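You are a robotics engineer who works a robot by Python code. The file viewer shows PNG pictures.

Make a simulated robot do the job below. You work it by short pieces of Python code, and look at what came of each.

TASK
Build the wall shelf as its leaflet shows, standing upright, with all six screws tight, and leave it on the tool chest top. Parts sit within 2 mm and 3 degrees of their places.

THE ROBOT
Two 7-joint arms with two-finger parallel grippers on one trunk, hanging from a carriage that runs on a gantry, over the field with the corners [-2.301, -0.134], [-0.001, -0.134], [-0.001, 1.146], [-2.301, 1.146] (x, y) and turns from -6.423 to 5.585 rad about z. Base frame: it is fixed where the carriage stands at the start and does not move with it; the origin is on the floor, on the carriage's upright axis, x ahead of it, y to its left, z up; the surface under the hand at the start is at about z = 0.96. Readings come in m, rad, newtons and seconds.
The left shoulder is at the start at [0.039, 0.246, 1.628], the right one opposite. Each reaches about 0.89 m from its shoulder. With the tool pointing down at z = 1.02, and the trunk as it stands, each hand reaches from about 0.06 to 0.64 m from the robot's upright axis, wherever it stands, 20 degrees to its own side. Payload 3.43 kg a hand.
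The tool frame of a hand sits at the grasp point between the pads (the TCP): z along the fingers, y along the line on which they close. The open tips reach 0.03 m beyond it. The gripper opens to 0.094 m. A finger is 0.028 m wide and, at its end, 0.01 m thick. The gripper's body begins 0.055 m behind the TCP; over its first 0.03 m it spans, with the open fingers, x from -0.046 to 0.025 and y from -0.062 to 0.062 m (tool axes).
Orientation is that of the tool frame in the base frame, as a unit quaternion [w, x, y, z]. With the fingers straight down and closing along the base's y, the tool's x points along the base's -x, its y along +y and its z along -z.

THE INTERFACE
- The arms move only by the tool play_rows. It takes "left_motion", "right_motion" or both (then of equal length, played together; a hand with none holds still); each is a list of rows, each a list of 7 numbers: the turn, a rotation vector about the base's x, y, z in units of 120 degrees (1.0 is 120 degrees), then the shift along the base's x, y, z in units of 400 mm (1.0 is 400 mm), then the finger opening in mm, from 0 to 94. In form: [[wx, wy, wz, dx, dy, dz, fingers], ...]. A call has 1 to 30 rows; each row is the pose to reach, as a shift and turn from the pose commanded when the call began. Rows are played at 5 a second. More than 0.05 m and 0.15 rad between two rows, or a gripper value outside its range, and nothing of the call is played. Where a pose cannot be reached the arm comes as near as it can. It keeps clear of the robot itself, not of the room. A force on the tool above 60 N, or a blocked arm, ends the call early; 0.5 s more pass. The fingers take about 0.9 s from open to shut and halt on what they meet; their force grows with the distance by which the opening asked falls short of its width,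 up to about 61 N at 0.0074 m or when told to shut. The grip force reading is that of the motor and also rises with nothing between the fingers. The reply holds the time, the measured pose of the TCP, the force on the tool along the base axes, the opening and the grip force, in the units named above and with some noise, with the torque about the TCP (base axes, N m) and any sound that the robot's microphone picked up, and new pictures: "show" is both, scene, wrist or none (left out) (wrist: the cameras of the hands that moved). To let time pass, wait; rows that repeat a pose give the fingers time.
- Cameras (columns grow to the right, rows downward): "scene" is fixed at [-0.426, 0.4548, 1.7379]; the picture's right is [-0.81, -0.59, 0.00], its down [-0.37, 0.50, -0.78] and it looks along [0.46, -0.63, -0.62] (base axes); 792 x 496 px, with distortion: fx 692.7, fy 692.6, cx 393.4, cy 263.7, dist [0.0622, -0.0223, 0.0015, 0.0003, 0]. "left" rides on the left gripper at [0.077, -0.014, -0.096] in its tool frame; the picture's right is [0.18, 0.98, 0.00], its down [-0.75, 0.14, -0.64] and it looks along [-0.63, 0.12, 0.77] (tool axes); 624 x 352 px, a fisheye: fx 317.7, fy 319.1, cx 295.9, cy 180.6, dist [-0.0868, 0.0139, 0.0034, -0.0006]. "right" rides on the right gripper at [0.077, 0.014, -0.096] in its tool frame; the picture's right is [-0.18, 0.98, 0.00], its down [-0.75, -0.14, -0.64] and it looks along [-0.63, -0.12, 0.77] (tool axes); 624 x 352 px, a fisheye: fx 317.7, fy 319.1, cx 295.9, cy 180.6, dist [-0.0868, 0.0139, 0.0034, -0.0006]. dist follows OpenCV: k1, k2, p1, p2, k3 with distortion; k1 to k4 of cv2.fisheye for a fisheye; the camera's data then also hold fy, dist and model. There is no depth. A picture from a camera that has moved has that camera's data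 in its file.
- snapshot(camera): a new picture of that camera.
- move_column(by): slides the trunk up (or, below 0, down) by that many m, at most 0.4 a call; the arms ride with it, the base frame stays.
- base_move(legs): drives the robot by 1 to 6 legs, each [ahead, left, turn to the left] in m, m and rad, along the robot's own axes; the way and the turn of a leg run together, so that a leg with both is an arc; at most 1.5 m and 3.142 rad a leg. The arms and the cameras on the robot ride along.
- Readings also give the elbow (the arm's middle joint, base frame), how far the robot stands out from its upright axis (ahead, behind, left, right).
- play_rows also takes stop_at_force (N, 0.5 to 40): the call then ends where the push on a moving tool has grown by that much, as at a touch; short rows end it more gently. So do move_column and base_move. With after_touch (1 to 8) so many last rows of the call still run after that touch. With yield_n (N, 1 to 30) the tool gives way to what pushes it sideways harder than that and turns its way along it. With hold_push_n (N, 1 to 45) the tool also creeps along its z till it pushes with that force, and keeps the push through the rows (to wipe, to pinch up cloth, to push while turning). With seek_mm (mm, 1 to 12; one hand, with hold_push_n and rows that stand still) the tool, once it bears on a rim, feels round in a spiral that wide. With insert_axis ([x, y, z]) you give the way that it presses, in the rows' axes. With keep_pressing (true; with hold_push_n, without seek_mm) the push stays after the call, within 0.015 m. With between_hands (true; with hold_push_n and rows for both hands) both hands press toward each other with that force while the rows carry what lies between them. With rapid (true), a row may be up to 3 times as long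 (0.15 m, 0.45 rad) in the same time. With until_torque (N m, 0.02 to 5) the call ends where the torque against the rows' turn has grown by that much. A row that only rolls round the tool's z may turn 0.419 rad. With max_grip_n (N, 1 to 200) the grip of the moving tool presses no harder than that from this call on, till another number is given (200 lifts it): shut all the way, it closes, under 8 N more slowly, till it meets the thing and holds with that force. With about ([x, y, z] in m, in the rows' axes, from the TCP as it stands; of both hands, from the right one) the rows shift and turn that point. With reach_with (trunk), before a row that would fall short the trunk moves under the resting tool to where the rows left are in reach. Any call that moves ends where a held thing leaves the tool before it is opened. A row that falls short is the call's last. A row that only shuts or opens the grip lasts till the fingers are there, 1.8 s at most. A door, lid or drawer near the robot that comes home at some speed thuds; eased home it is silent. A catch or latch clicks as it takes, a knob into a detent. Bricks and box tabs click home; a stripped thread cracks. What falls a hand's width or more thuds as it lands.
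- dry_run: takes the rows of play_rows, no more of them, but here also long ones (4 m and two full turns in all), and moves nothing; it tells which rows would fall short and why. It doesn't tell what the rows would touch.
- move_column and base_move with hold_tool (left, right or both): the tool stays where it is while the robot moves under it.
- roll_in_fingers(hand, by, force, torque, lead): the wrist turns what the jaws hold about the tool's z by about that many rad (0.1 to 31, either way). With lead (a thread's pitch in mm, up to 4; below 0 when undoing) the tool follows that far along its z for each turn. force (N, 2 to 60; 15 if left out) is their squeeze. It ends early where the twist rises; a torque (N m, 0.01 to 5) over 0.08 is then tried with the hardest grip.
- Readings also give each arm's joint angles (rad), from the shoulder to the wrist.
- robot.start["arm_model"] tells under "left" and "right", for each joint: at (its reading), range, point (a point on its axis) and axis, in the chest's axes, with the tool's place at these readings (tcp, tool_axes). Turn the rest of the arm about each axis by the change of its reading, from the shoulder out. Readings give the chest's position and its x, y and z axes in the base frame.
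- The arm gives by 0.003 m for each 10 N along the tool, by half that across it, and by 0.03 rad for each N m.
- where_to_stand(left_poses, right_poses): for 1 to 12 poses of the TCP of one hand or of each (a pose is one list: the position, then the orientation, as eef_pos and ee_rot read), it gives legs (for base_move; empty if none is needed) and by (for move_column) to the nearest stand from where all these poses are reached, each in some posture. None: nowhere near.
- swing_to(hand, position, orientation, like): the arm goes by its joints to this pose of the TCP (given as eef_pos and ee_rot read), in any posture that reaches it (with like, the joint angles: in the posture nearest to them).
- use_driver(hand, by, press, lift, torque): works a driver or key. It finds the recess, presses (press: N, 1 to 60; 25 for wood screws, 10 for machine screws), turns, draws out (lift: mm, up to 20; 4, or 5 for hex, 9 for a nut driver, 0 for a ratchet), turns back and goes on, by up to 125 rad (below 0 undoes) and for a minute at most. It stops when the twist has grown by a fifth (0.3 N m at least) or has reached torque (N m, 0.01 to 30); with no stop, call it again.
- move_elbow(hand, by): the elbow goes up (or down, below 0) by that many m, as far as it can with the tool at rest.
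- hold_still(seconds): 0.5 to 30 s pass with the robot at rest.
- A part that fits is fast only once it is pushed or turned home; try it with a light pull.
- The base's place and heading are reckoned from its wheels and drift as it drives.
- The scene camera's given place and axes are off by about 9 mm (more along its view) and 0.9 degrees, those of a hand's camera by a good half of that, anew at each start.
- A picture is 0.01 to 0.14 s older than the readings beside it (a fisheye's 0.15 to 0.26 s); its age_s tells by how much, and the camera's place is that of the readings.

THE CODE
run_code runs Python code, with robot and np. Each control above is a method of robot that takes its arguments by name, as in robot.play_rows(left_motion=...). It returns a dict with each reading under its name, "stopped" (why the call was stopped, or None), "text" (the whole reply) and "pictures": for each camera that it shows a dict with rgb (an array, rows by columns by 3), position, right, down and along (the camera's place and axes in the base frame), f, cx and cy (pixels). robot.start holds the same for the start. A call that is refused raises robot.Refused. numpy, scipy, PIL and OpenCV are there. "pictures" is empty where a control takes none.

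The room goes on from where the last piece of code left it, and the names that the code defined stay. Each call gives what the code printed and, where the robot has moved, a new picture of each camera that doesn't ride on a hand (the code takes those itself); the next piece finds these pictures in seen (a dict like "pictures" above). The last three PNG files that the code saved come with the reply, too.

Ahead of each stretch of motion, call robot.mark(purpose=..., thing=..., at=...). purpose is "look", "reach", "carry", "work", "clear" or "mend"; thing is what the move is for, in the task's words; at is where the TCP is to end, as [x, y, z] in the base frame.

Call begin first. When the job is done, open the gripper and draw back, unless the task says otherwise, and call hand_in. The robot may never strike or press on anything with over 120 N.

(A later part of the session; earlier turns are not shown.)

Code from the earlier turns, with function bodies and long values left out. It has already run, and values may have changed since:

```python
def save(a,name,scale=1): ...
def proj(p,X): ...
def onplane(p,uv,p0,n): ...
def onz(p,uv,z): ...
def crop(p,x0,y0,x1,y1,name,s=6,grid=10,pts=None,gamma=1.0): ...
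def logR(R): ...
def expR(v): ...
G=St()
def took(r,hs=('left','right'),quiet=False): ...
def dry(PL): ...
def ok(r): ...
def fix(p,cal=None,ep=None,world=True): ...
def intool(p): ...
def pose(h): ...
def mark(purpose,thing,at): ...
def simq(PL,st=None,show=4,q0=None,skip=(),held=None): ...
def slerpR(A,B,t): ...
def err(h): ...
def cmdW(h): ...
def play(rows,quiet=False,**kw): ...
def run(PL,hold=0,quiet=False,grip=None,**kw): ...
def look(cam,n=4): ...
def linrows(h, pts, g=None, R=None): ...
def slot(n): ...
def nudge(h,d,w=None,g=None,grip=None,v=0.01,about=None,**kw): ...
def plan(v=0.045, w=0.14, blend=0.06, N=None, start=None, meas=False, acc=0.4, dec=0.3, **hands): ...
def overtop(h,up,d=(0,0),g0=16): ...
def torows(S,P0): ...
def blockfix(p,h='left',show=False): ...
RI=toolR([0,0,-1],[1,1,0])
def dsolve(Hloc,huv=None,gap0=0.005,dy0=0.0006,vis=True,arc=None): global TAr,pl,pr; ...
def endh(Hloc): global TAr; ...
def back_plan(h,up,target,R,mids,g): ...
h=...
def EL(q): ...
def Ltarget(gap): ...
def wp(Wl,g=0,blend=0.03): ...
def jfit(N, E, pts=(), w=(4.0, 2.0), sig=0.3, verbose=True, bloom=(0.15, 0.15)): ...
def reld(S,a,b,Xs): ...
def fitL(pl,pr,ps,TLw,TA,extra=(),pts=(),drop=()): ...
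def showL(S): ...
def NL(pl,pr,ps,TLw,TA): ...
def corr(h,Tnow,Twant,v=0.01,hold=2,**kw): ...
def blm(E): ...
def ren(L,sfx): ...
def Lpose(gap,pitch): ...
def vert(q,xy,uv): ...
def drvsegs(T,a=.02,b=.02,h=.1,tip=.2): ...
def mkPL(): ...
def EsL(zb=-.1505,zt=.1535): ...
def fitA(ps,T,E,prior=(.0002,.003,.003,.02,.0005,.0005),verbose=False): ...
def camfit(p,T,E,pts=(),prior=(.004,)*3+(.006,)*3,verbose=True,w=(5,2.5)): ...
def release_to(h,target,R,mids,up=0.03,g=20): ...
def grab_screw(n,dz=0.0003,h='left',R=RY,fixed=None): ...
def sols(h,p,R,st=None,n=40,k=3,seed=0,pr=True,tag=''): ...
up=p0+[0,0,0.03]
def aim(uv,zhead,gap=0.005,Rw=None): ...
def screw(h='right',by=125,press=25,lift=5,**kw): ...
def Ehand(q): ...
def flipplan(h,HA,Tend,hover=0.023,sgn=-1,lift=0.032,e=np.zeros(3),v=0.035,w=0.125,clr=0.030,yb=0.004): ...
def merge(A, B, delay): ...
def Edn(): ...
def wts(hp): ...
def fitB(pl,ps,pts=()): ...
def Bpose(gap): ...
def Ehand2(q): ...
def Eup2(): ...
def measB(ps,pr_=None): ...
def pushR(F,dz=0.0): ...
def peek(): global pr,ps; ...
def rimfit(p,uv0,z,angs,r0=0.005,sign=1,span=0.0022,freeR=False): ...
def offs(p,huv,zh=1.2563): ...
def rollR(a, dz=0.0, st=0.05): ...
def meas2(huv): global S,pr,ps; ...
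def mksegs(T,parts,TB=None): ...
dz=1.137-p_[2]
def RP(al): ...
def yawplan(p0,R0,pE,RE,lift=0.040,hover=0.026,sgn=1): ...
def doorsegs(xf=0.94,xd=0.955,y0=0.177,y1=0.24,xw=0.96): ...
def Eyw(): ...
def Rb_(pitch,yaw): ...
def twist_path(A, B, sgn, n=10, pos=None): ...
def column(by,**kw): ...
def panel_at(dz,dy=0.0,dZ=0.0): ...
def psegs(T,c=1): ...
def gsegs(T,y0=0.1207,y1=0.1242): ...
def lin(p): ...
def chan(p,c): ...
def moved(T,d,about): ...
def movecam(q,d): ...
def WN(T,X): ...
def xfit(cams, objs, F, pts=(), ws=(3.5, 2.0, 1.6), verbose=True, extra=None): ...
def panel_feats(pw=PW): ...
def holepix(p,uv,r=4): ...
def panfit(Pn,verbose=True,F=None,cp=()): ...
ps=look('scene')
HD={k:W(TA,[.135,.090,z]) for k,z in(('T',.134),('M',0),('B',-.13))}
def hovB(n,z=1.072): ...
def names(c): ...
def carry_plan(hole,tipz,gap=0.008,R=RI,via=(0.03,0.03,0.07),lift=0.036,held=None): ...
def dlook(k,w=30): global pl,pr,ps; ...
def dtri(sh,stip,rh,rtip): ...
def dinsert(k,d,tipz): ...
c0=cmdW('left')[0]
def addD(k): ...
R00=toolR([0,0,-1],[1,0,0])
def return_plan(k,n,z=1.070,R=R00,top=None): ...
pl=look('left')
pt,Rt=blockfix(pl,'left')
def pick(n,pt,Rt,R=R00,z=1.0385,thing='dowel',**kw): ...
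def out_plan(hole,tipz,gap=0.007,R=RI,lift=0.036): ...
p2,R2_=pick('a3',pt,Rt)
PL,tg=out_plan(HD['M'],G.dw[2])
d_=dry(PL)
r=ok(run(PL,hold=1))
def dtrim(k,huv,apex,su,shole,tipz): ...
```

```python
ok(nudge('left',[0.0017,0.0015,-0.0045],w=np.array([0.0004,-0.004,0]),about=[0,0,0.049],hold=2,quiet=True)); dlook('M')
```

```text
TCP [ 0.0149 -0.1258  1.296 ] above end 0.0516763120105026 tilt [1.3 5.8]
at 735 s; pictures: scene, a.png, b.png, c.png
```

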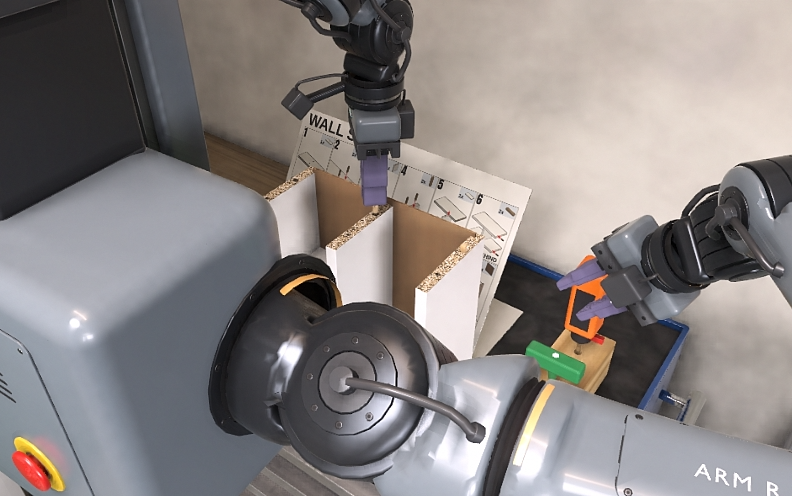

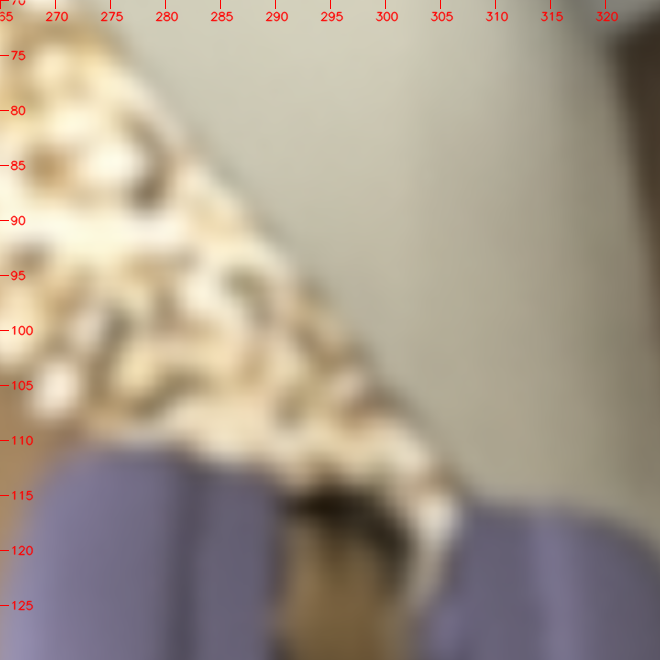

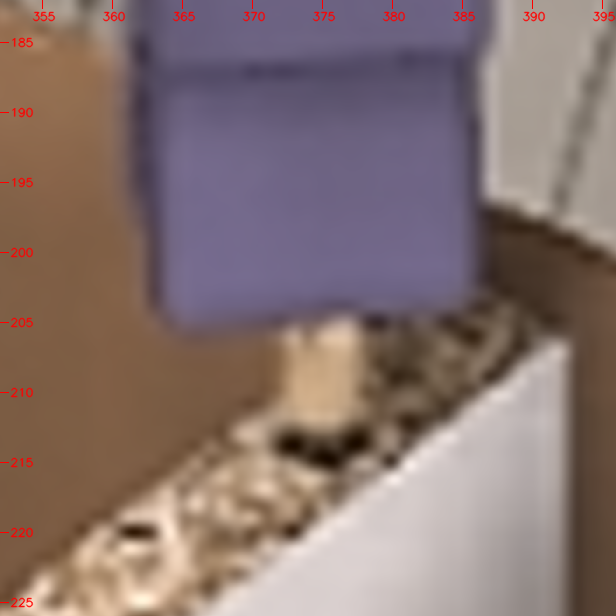

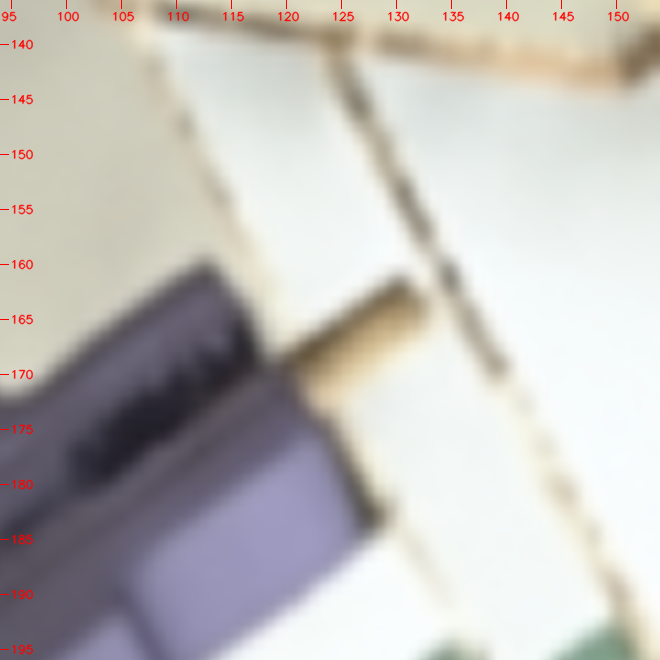

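```python
r=dinsert('M',(0.0002,-0.0002),0.049); h=pose('left')[0][2]-HD['M'][2]; assert h<0.043
up=(0.030-(0.049-h))+0.0335-h; print('up',up)
overtop('left',up); c0=cmdW('left')[0]; h=pose('left')[0][2]-HD['M'][2]; print(pose('left')[0]-HD['M'])
dz=-(h-0.0375)-0.0165
r=ok(run(linrows('left',[(c0+[0,0,-0.004],0.004),(c0+[0.0012,0.004,dz],0.004)]),hold=2,quiet=True)); print(r['left_mean force'],pose('left')[0]-HD['M'],r.get('heard'))
```

```text
stopped in row 7 (left hand): the force on the tool changed by as much as was asked; the commanded pose now lies on the row's line, as far along as the tool got [0.2, -0.6, 1.1] tip depth 0.001316668615457317 [0.001  0.0007 0.0477]
Traceback (most recent call last):
  File "code416", line 1, in <module>
    r=dinsert('M',(0.0002,-0.0002),0.049); h=pose('left')[0][2]-HD['M'][2]; assert h<0.043
                                                                                   ^^^^^^^
AssertionError
at 737 s; pictures: scene
```

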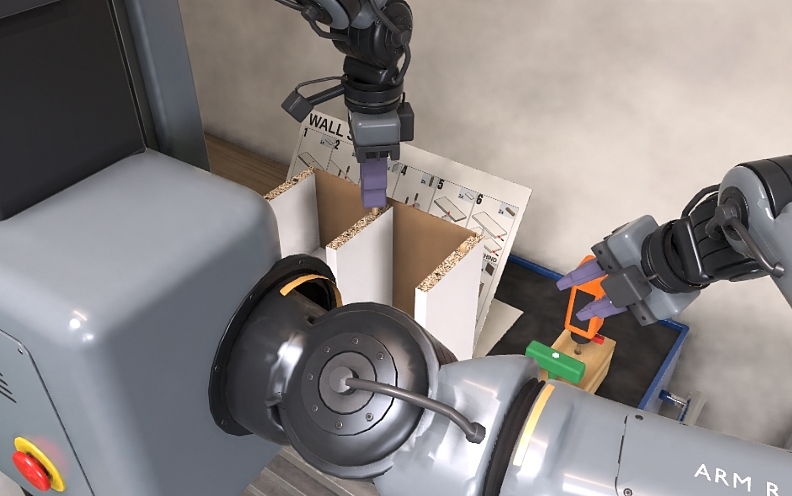

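```python
dlook('M')
```

```text
TCP [ 0.0154 -0.1264  1.292 ] above end 0.047683331384542615 tilt [1.1 5.1]
at 737 s; pictures: a.png, b.png, c.png
```

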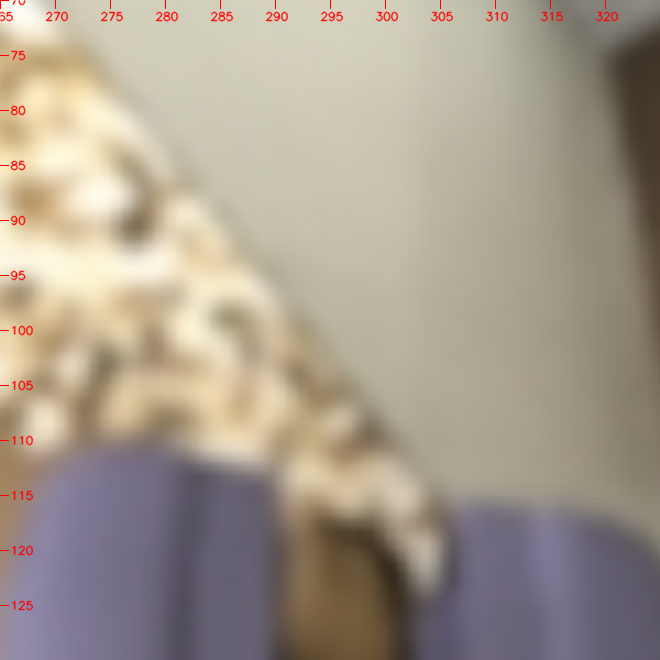

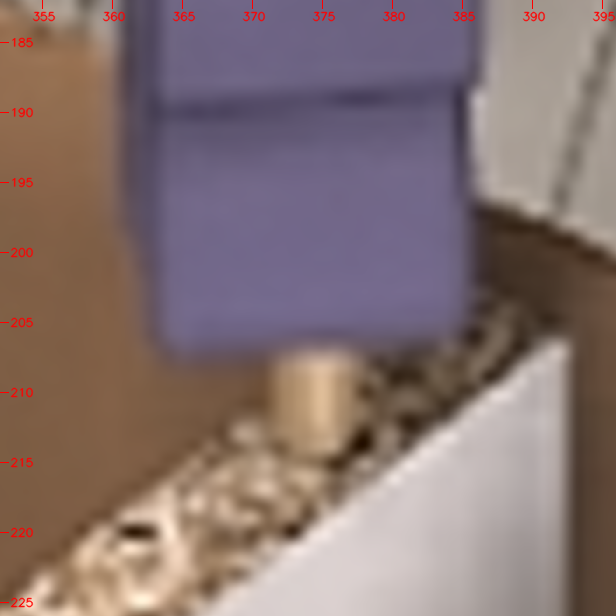

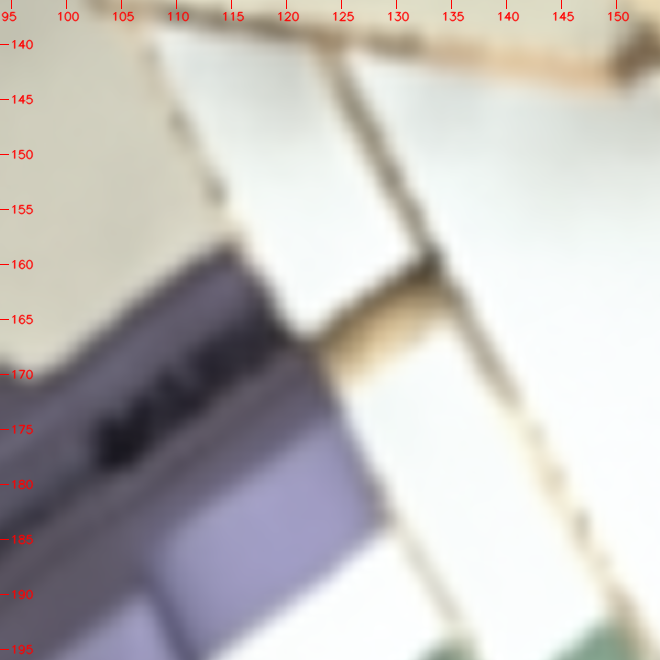

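```python
c0=cmdW('left')[0]; d=np.array([-0.0004,-0.0008,0]); mark('work','dowel',HD['M']+[0,0,0.0375])
r=run(linrows('left',[(c0+d+[0,0,0.0008],0.002),(c0+d+[0,0,-0.016],0.002)]),stop_at_force=14,quiet=True); print(r['stopped'],r['left_force'],pose('left')[0]-HD['M']); dlook('M')
```

```text
stopped in row 6 (left hand): the force on the tool changed by as much as was asked; the commanded pose now lies on the row's line, as far along as the tool got [-0.3, 0.7, 0.9] [0.0008 0.0007 0.0479]
TCP [ 0.0152 -0.1264  1.2922] above end 0.047884270065560175 tilt [4.6 2. ]
at 739 s; pictures: scene, a.png, b.png, c.png
```

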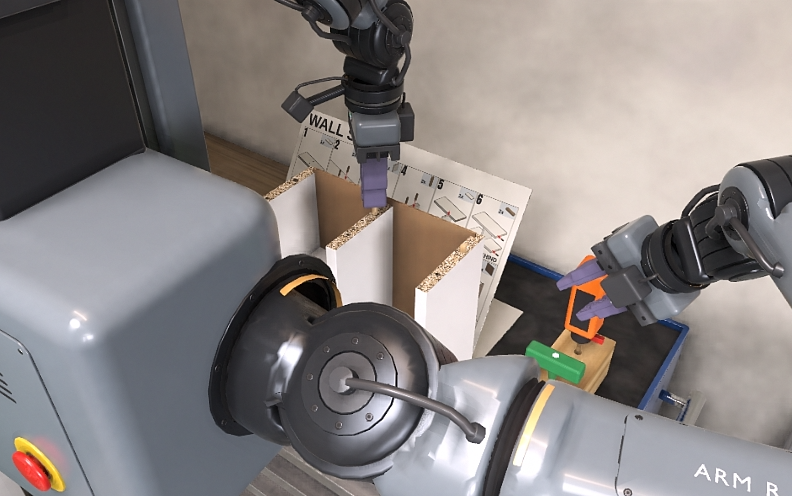

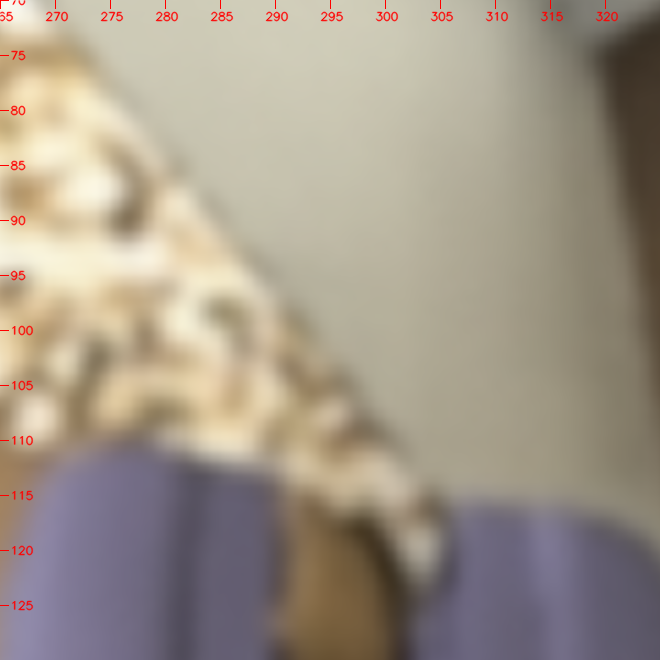

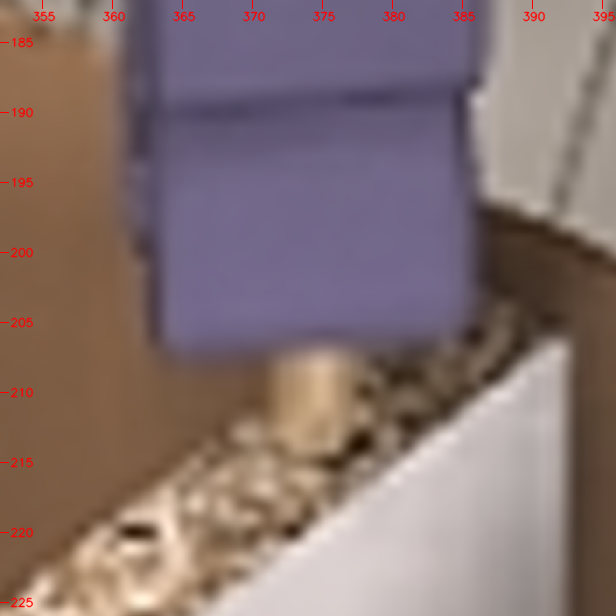

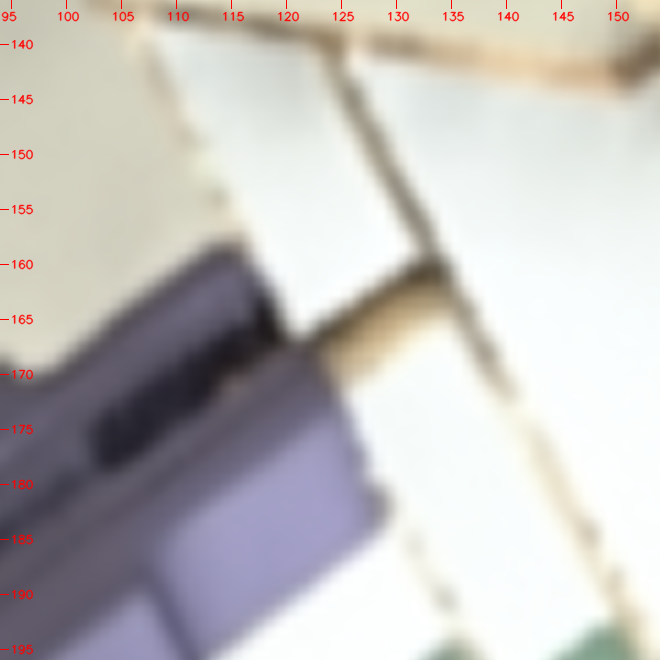

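```python
c0=cmdW('left')[0]; mark('mend','dowel',HD['M']+[0,0,0.051])
ok(run(linrows('left',[(c0+[0,0,0.003],0.003),(c0+[-0.0006,-0.001,0.0035],0.003)]),hold=2,quiet=True)); dlook('M')
```

```text
TCP [ 0.0162 -0.1279  1.2959] above end 0.05156898023317402 tilt [4.4 2.5]
at 740 s; pictures: scene, a.png, b.png, c.png
```

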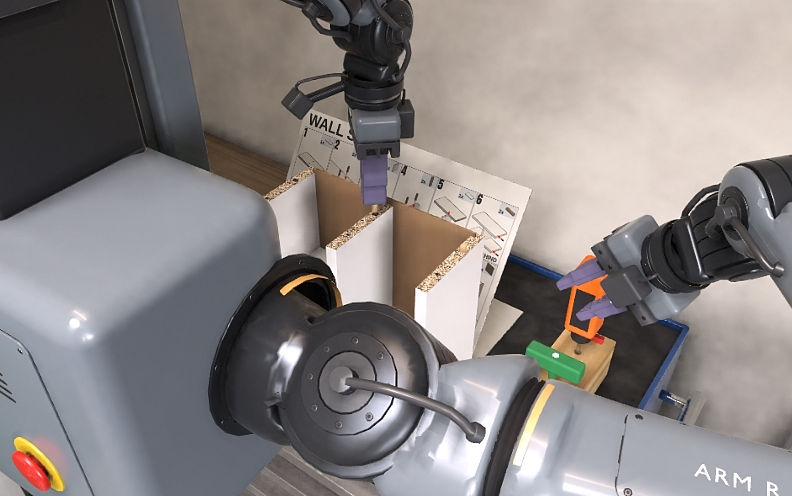

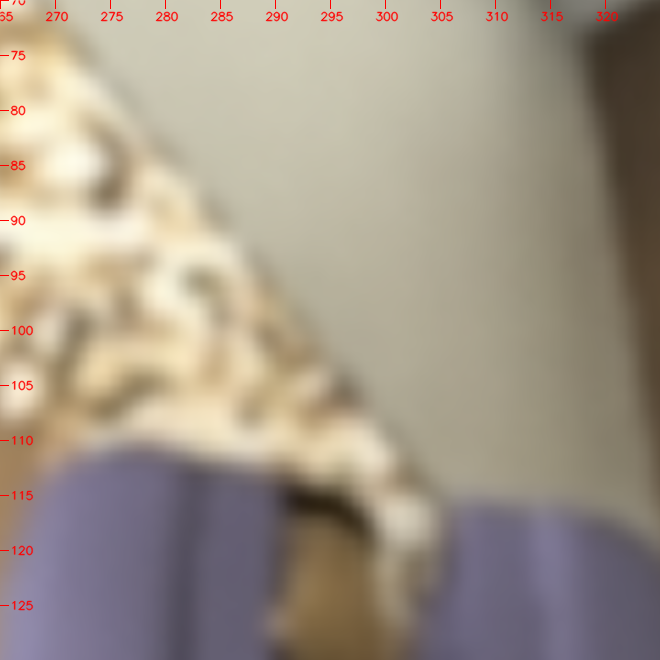

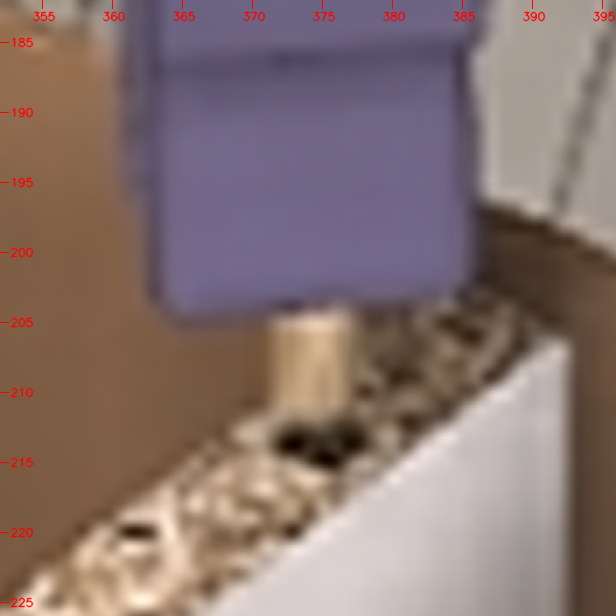

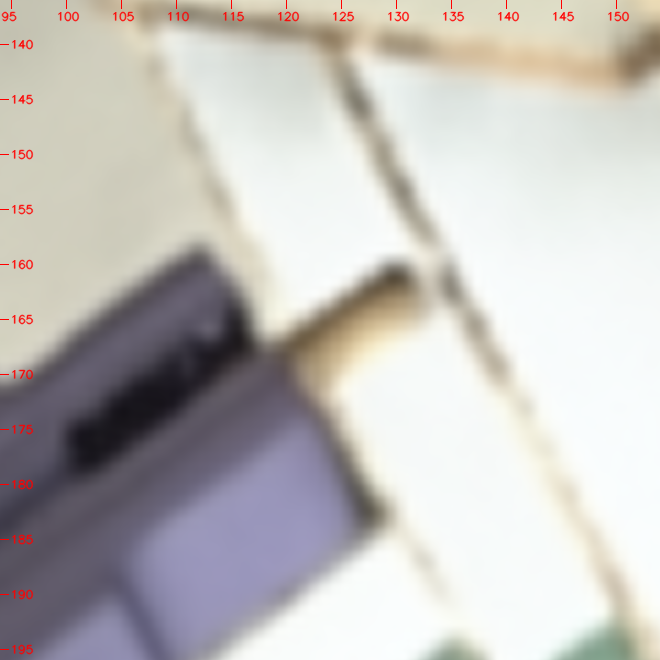

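```python
import inspect
dlook('M'); print(err('left')); save(ps['rgb'],'s.png',1.5)
```

```text
TCP [ 0.0162 -0.1279  1.2959] above end 0.05156898023317402 tilt [4.4 2.5]
[ 1.6 -0.5  0.2  0.5  0.3 -0.7]
at 740 s; pictures: b.png, c.png, s.png
```

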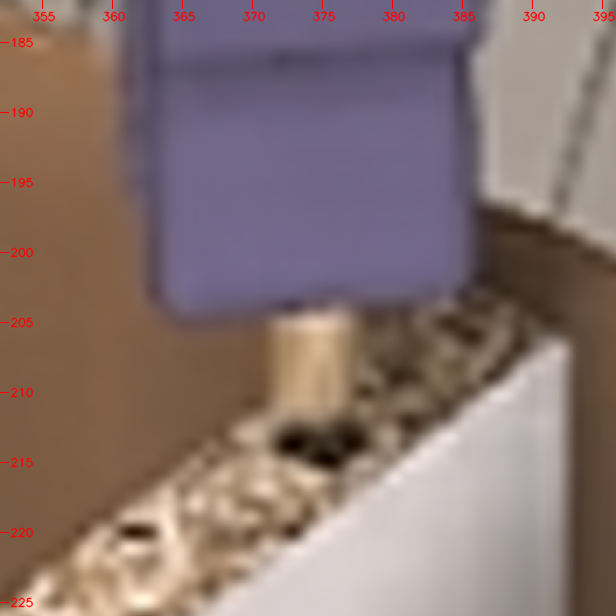

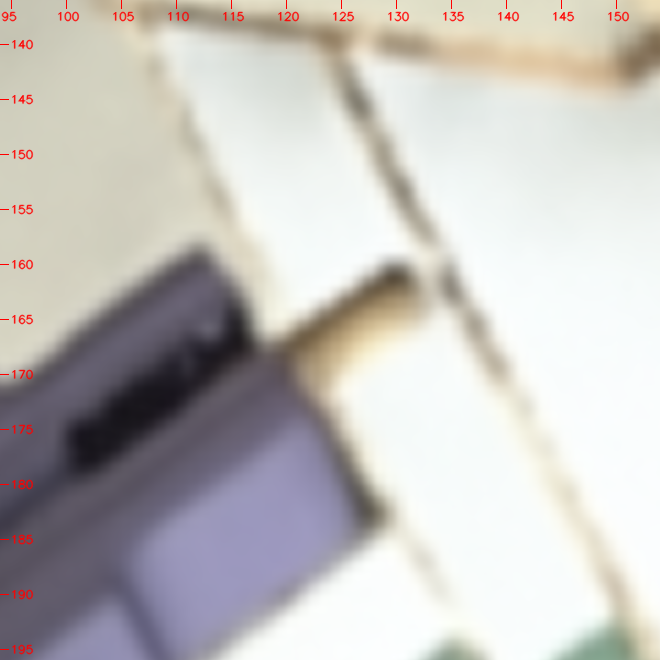

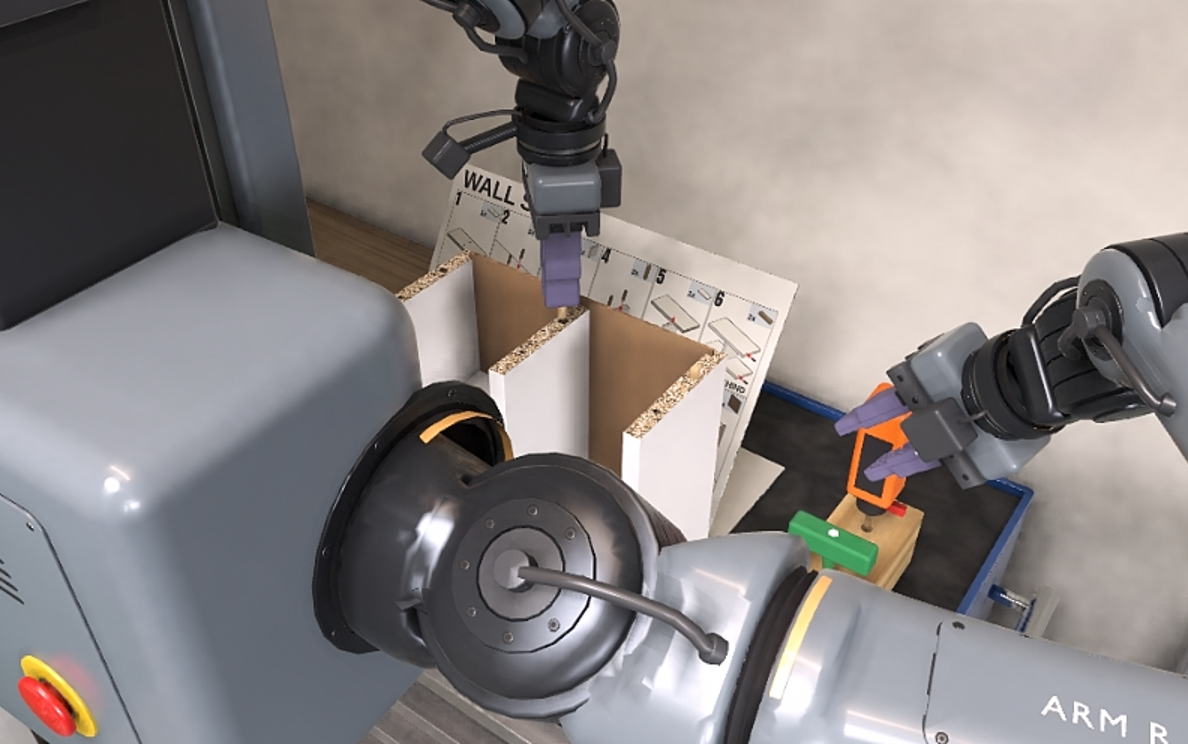

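View a.png

```text
The path a.png is not an absolute path, it should start with `/`. Maybe you meant /a.png?
```

```python
crop(pl,265,80,325,140,'a.png',s=11,grid=5)
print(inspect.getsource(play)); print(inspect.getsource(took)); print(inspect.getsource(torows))
print(type(G.log),len(G.log))
for x in G.log[-6:]:
    print(str(x)[:600])
```

```text
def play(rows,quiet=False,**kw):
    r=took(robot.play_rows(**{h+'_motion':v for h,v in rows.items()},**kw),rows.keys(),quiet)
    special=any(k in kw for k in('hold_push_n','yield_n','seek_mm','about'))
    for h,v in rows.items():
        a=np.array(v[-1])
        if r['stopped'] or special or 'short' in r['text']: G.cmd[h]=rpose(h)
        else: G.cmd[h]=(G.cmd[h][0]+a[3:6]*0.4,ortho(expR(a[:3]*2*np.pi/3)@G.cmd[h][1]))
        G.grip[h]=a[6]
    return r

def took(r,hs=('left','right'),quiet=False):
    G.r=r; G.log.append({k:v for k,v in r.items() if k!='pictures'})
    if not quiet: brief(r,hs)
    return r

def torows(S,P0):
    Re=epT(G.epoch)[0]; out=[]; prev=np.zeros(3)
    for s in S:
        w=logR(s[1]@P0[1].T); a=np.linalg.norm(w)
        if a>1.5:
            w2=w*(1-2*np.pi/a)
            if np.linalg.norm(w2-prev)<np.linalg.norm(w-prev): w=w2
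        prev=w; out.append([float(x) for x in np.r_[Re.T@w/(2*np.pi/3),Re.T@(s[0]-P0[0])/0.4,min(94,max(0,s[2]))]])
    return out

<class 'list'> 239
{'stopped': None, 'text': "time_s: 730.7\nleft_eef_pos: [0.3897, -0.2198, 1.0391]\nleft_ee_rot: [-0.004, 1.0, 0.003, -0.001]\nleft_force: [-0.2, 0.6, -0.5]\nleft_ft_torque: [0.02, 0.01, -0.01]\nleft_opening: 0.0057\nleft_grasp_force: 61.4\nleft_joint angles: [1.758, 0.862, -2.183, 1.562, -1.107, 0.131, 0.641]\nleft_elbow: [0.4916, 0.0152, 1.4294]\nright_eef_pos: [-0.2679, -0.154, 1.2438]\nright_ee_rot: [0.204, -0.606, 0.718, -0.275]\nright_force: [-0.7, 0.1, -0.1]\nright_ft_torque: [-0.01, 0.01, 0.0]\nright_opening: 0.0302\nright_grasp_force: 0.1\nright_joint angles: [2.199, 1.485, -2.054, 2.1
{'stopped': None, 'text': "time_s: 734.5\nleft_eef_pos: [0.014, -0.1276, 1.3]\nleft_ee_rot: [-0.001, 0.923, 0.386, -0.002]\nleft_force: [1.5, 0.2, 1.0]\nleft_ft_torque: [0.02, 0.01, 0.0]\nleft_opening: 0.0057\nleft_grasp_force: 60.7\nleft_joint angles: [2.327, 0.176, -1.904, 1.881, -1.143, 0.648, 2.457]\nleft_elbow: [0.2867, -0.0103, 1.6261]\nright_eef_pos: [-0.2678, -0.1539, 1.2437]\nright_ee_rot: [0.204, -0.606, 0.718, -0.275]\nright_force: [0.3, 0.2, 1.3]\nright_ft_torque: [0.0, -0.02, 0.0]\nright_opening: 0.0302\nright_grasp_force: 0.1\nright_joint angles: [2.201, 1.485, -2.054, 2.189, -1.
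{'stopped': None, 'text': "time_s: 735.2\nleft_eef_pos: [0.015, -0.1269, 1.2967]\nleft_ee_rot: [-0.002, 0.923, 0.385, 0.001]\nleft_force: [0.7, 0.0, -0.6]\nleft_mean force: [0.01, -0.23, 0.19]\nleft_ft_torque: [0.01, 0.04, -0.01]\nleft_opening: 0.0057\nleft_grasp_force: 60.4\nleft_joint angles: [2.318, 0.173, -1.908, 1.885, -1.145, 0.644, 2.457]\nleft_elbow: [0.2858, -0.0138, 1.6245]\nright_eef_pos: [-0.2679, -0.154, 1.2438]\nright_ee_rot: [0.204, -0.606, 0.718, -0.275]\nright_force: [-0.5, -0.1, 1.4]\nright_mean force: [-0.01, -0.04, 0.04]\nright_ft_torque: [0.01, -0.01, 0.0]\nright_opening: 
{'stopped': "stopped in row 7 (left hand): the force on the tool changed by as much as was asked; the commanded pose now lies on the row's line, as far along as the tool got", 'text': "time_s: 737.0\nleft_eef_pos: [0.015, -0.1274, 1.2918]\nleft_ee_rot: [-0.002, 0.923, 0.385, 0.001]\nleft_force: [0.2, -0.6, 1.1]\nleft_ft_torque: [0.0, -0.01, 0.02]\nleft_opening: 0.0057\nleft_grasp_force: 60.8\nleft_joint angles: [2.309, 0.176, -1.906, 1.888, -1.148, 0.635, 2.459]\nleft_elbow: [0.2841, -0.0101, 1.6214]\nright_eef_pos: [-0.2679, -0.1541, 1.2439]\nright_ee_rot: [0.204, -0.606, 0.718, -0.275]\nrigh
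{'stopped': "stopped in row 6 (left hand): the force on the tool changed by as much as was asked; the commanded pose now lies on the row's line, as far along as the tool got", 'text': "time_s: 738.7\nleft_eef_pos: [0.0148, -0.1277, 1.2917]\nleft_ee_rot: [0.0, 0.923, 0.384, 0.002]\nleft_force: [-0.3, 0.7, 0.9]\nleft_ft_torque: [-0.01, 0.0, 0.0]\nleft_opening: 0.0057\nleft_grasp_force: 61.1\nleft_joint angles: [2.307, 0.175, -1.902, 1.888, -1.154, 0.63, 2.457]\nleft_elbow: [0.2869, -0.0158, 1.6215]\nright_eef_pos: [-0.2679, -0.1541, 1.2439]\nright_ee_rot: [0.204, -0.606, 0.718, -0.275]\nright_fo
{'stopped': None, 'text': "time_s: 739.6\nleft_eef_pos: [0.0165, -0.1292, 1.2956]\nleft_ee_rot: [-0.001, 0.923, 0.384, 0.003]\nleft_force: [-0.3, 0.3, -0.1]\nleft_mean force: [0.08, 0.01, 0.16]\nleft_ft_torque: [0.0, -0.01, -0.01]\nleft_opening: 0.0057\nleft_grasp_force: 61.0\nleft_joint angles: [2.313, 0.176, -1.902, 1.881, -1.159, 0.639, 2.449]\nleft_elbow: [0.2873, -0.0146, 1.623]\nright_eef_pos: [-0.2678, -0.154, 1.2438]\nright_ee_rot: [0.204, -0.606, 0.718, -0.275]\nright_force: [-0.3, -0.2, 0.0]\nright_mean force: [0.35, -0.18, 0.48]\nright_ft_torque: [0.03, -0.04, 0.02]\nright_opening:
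at 740 s; pictures: a.png
```

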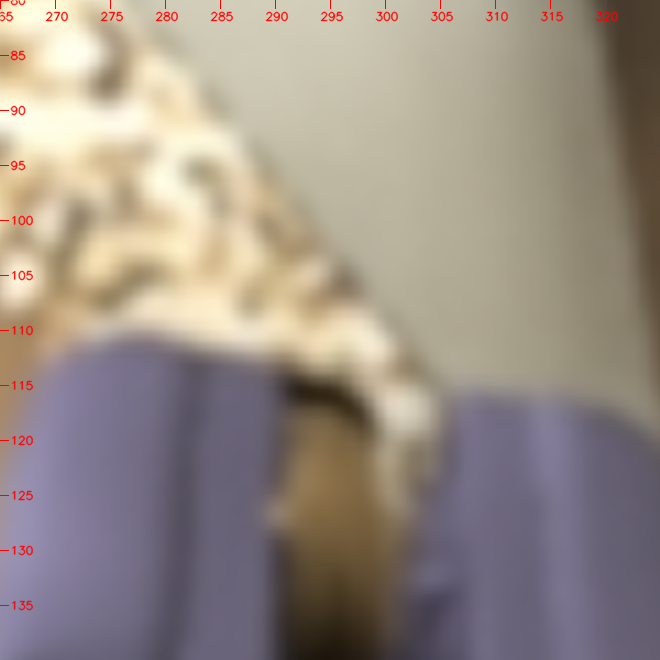

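```python
c0=cmdW('left')[0]; print(c0,pose('left')[0])
mark('work','dowel',HD['M']+[0,0,0.0375])
r=run(linrows('left',[(c0+[0.0002,-0.0006,-0.0026],0.0013)]),quiet=True,hold=1)
print(r['stopped'],r['left_force'],err('left'))
dlook('M'); crop(pl,265,80,325,140,'a.png',s=11,grid=5)
```

```text
[ 0.0146 -0.1274  1.2957] [ 0.0162 -0.1279  1.2959]
None [0.3, 0.3, -0.4] [ 2.6 -0.6 -0.2  0.6  0.1 -0.9]
TCP [ 0.0174 -0.1286  1.2929] above end 0.048557824133527605 tilt [4.6 2.5]
at 741 s; pictures: scene, b.png, c.png, a.png
```

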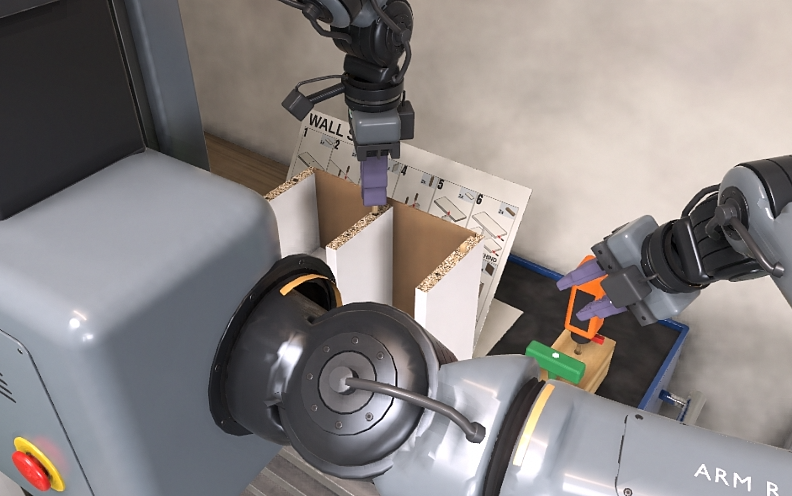

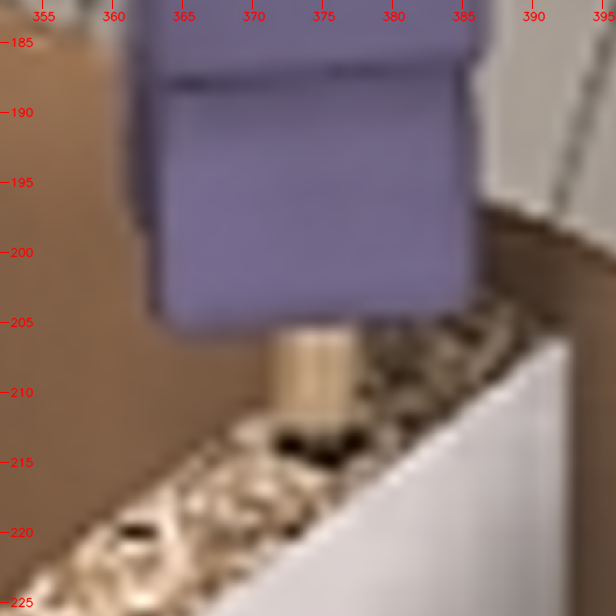

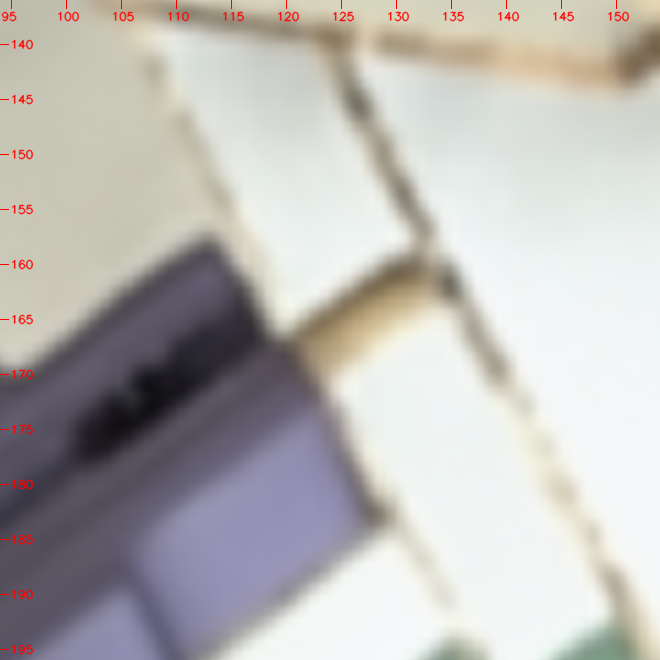

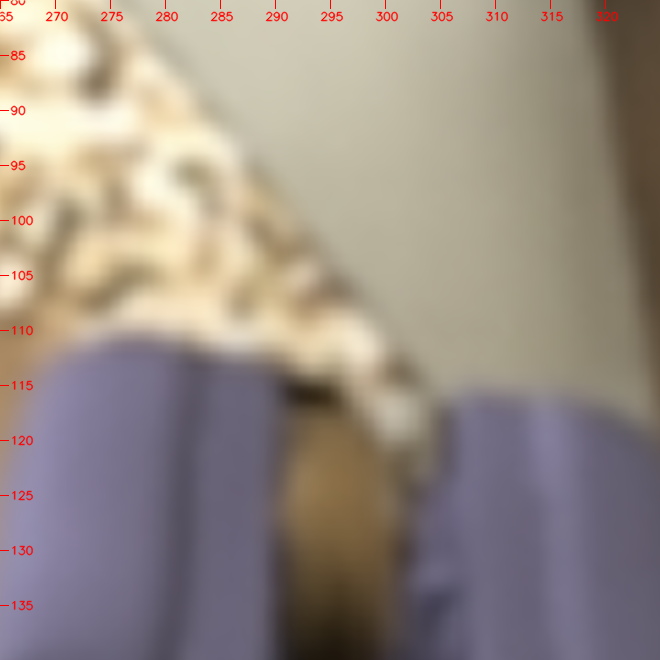

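```python
c0=cmdW('left')[0]; d=np.array([-0.0013,0.0008,0])
r=run(linrows('left',[(c0+d,0.002),(c0+d+[0,0,-0.0001],0.002),(c0+d+[0,0,-0.016],0.003)]),stop_at_force=14,quiet=True)
print(r['stopped'],r['left_force'],pose('left')[0]-HD['M'])
dlook('M'); crop(pl,265,80,325,140,'a.png',s=11,grid=5)
```

```text
stopped in row 8 (left hand): the force on the tool changed by as much as was asked; the commanded pose now lies on the row's line, as far along as the tool got [1.7, -3.8, -1.5] [ 0.0002 -0.0008  0.0395]
TCP [ 0.0146 -0.1279  1.2838] above end 0.03946542341803938 tilt [ 4.2 -1.2]
at 743 s; pictures: scene, b.png, c.png, a.png
```

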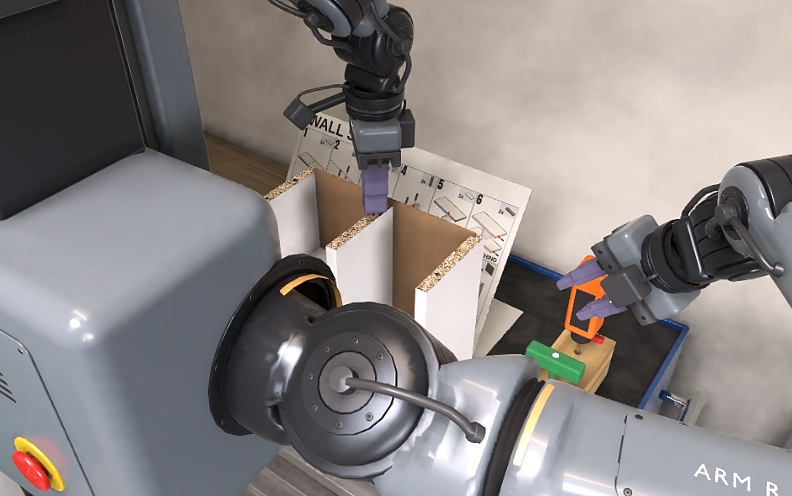

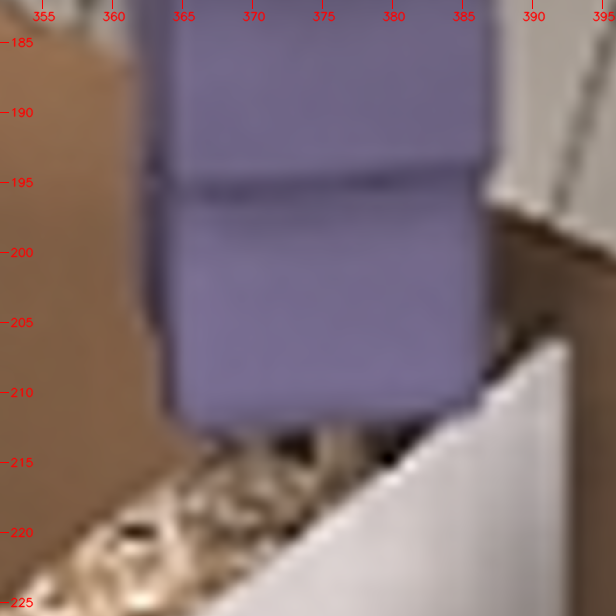

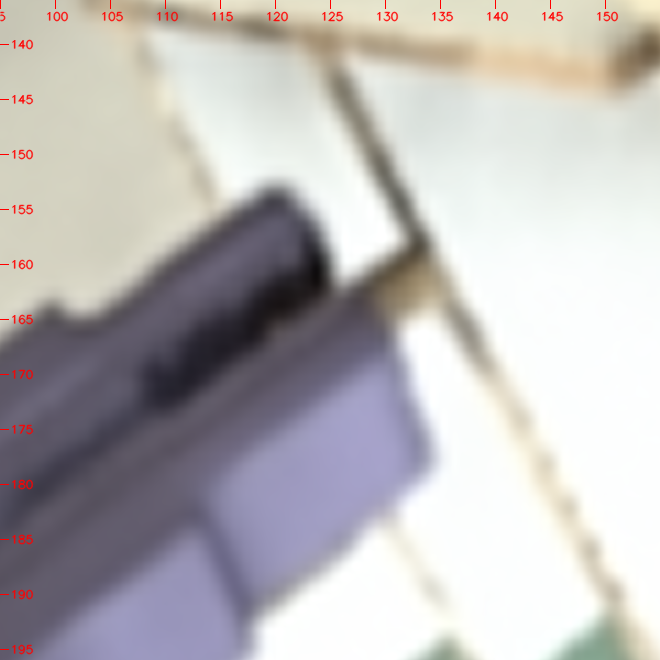

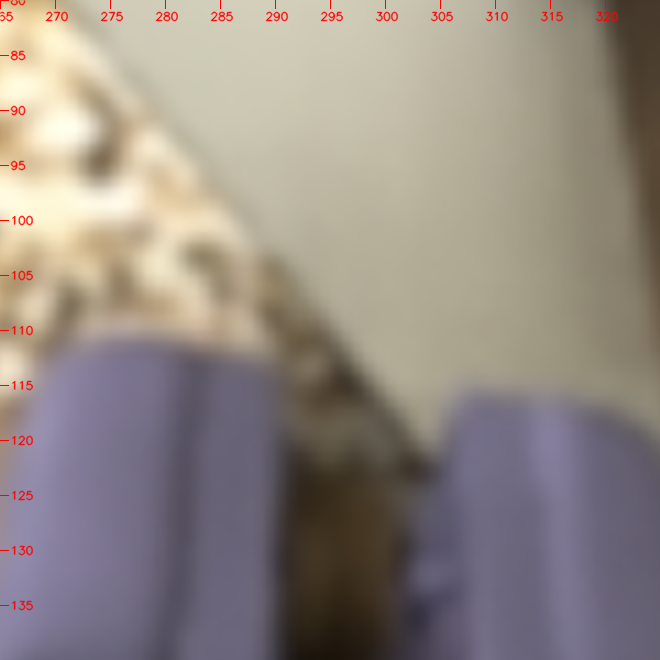

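```python
mark('work','dowel',HD['M']+[0,0,0.0375])
r=overtop('left',0.0555-(pose('left')[0][2]-HD['M'][2])); p_=pose('left')[0]; print(p_-HD['M'],r['left_opening'],r['left_force'])
c0=cmdW('left')[0]; h=p_[2]-HD['M'][2]; dxy=np.r_[np.array([0.0146,-0.1277])-p_[:2],0]
r=run(linrows('left',[(c0+dxy+[0,0,0.047-h],0.005),(c0+dxy+[0.0015,0.003,0.0375-0.0165-h],0.004)],g=0),hold=1,quiet=True)
print(r['stopped'],r['left_force'],pose('left')[0]-HD['M'])
dlook('M')
```

```text
[-0.0007  0.0001  0.0555] 0.0001 [0.4, 0.5, 0.2]
None [-0.4, 2.6, 43.0] [ 0.0004 -0.0008  0.0383]
TCP [ 0.0148 -0.1279  1.2826] above end 0.038345052975540694 tilt [-4.4 -6.8]
at 747 s; pictures: scene, a.png, b.png, c.png
```

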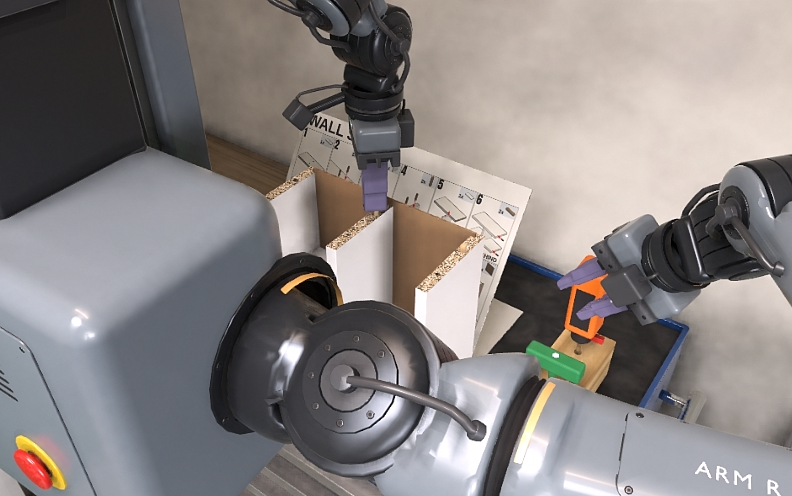

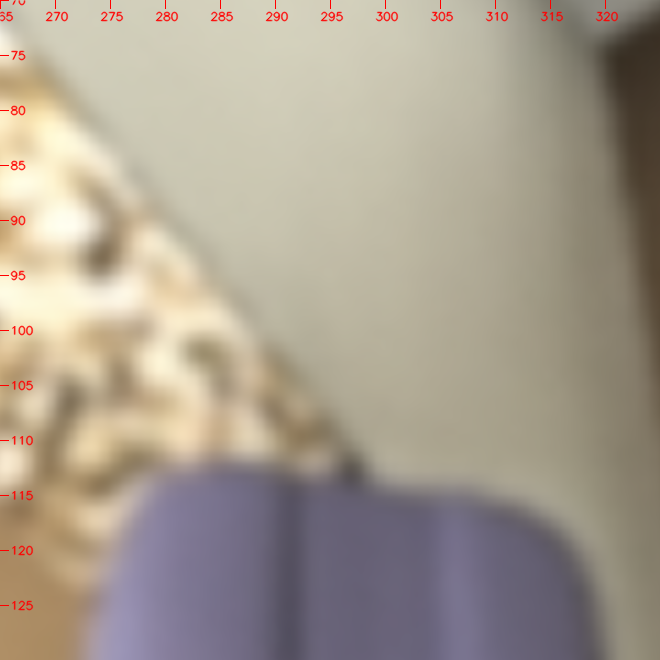

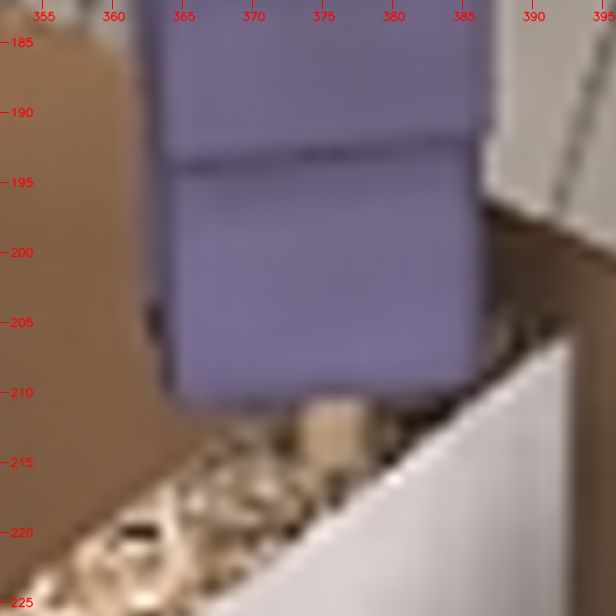

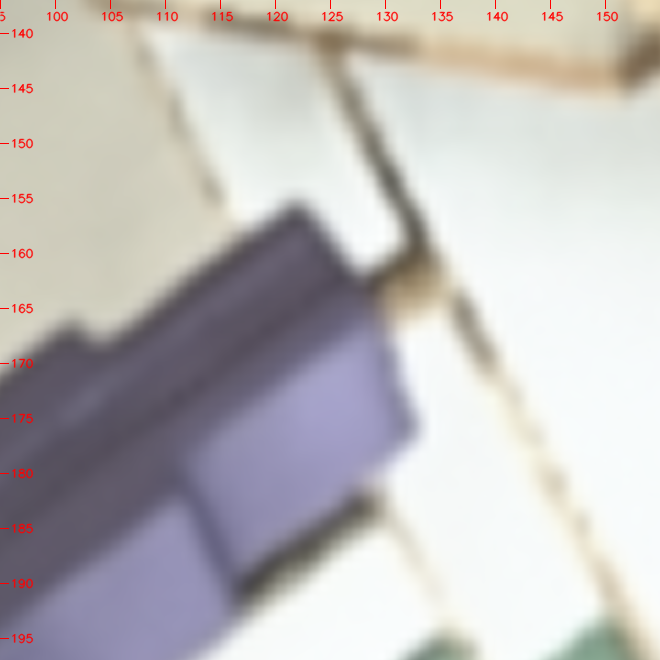

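```python
c0=cmdW('left')[0]
r=run(linrows('left',[(c0+[0.0003,0.0006,-0.0032],0.002)],g=0),hold=1,quiet=True)
print(r['stopped'],r['left_force'],r.get('left_mean force'),pose('left')[0]-HD['M'])
pl=look('left'); print(pose('left')[0]-HD['M'], fix(pl)['position'])
```

```text
None [3.1, 6.0, 48.2] None [ 0.002  -0.0008  0.0363]
[ 0.002  -0.0008  0.0363] [ 0.0656 -0.059   1.3815]
at 748 s; pictures: scene
```

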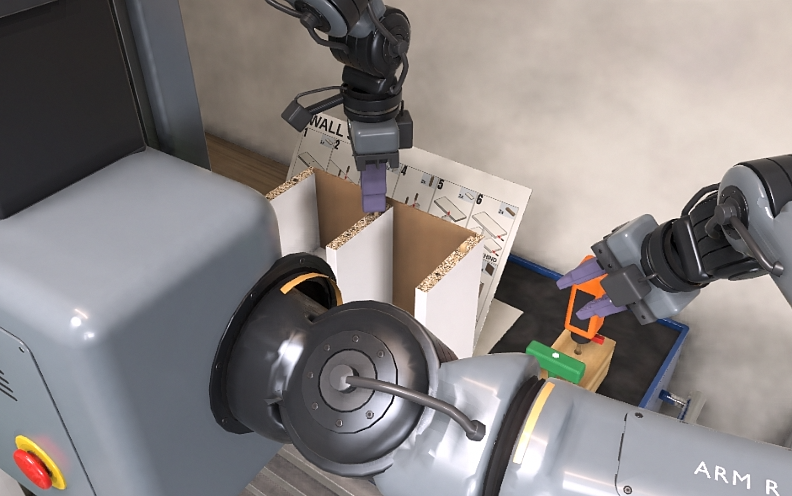

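```python
dlook('M'); print(err('left'))
```

```text
TCP [ 0.0164 -0.1279  1.2806] above end 0.03627709753864439 tilt [-3.1 -5.9]
[-0.8 -2.9 18.5 -4.7  7.3  1.4]
at 748 s; pictures: a.png, b.png, c.png
```

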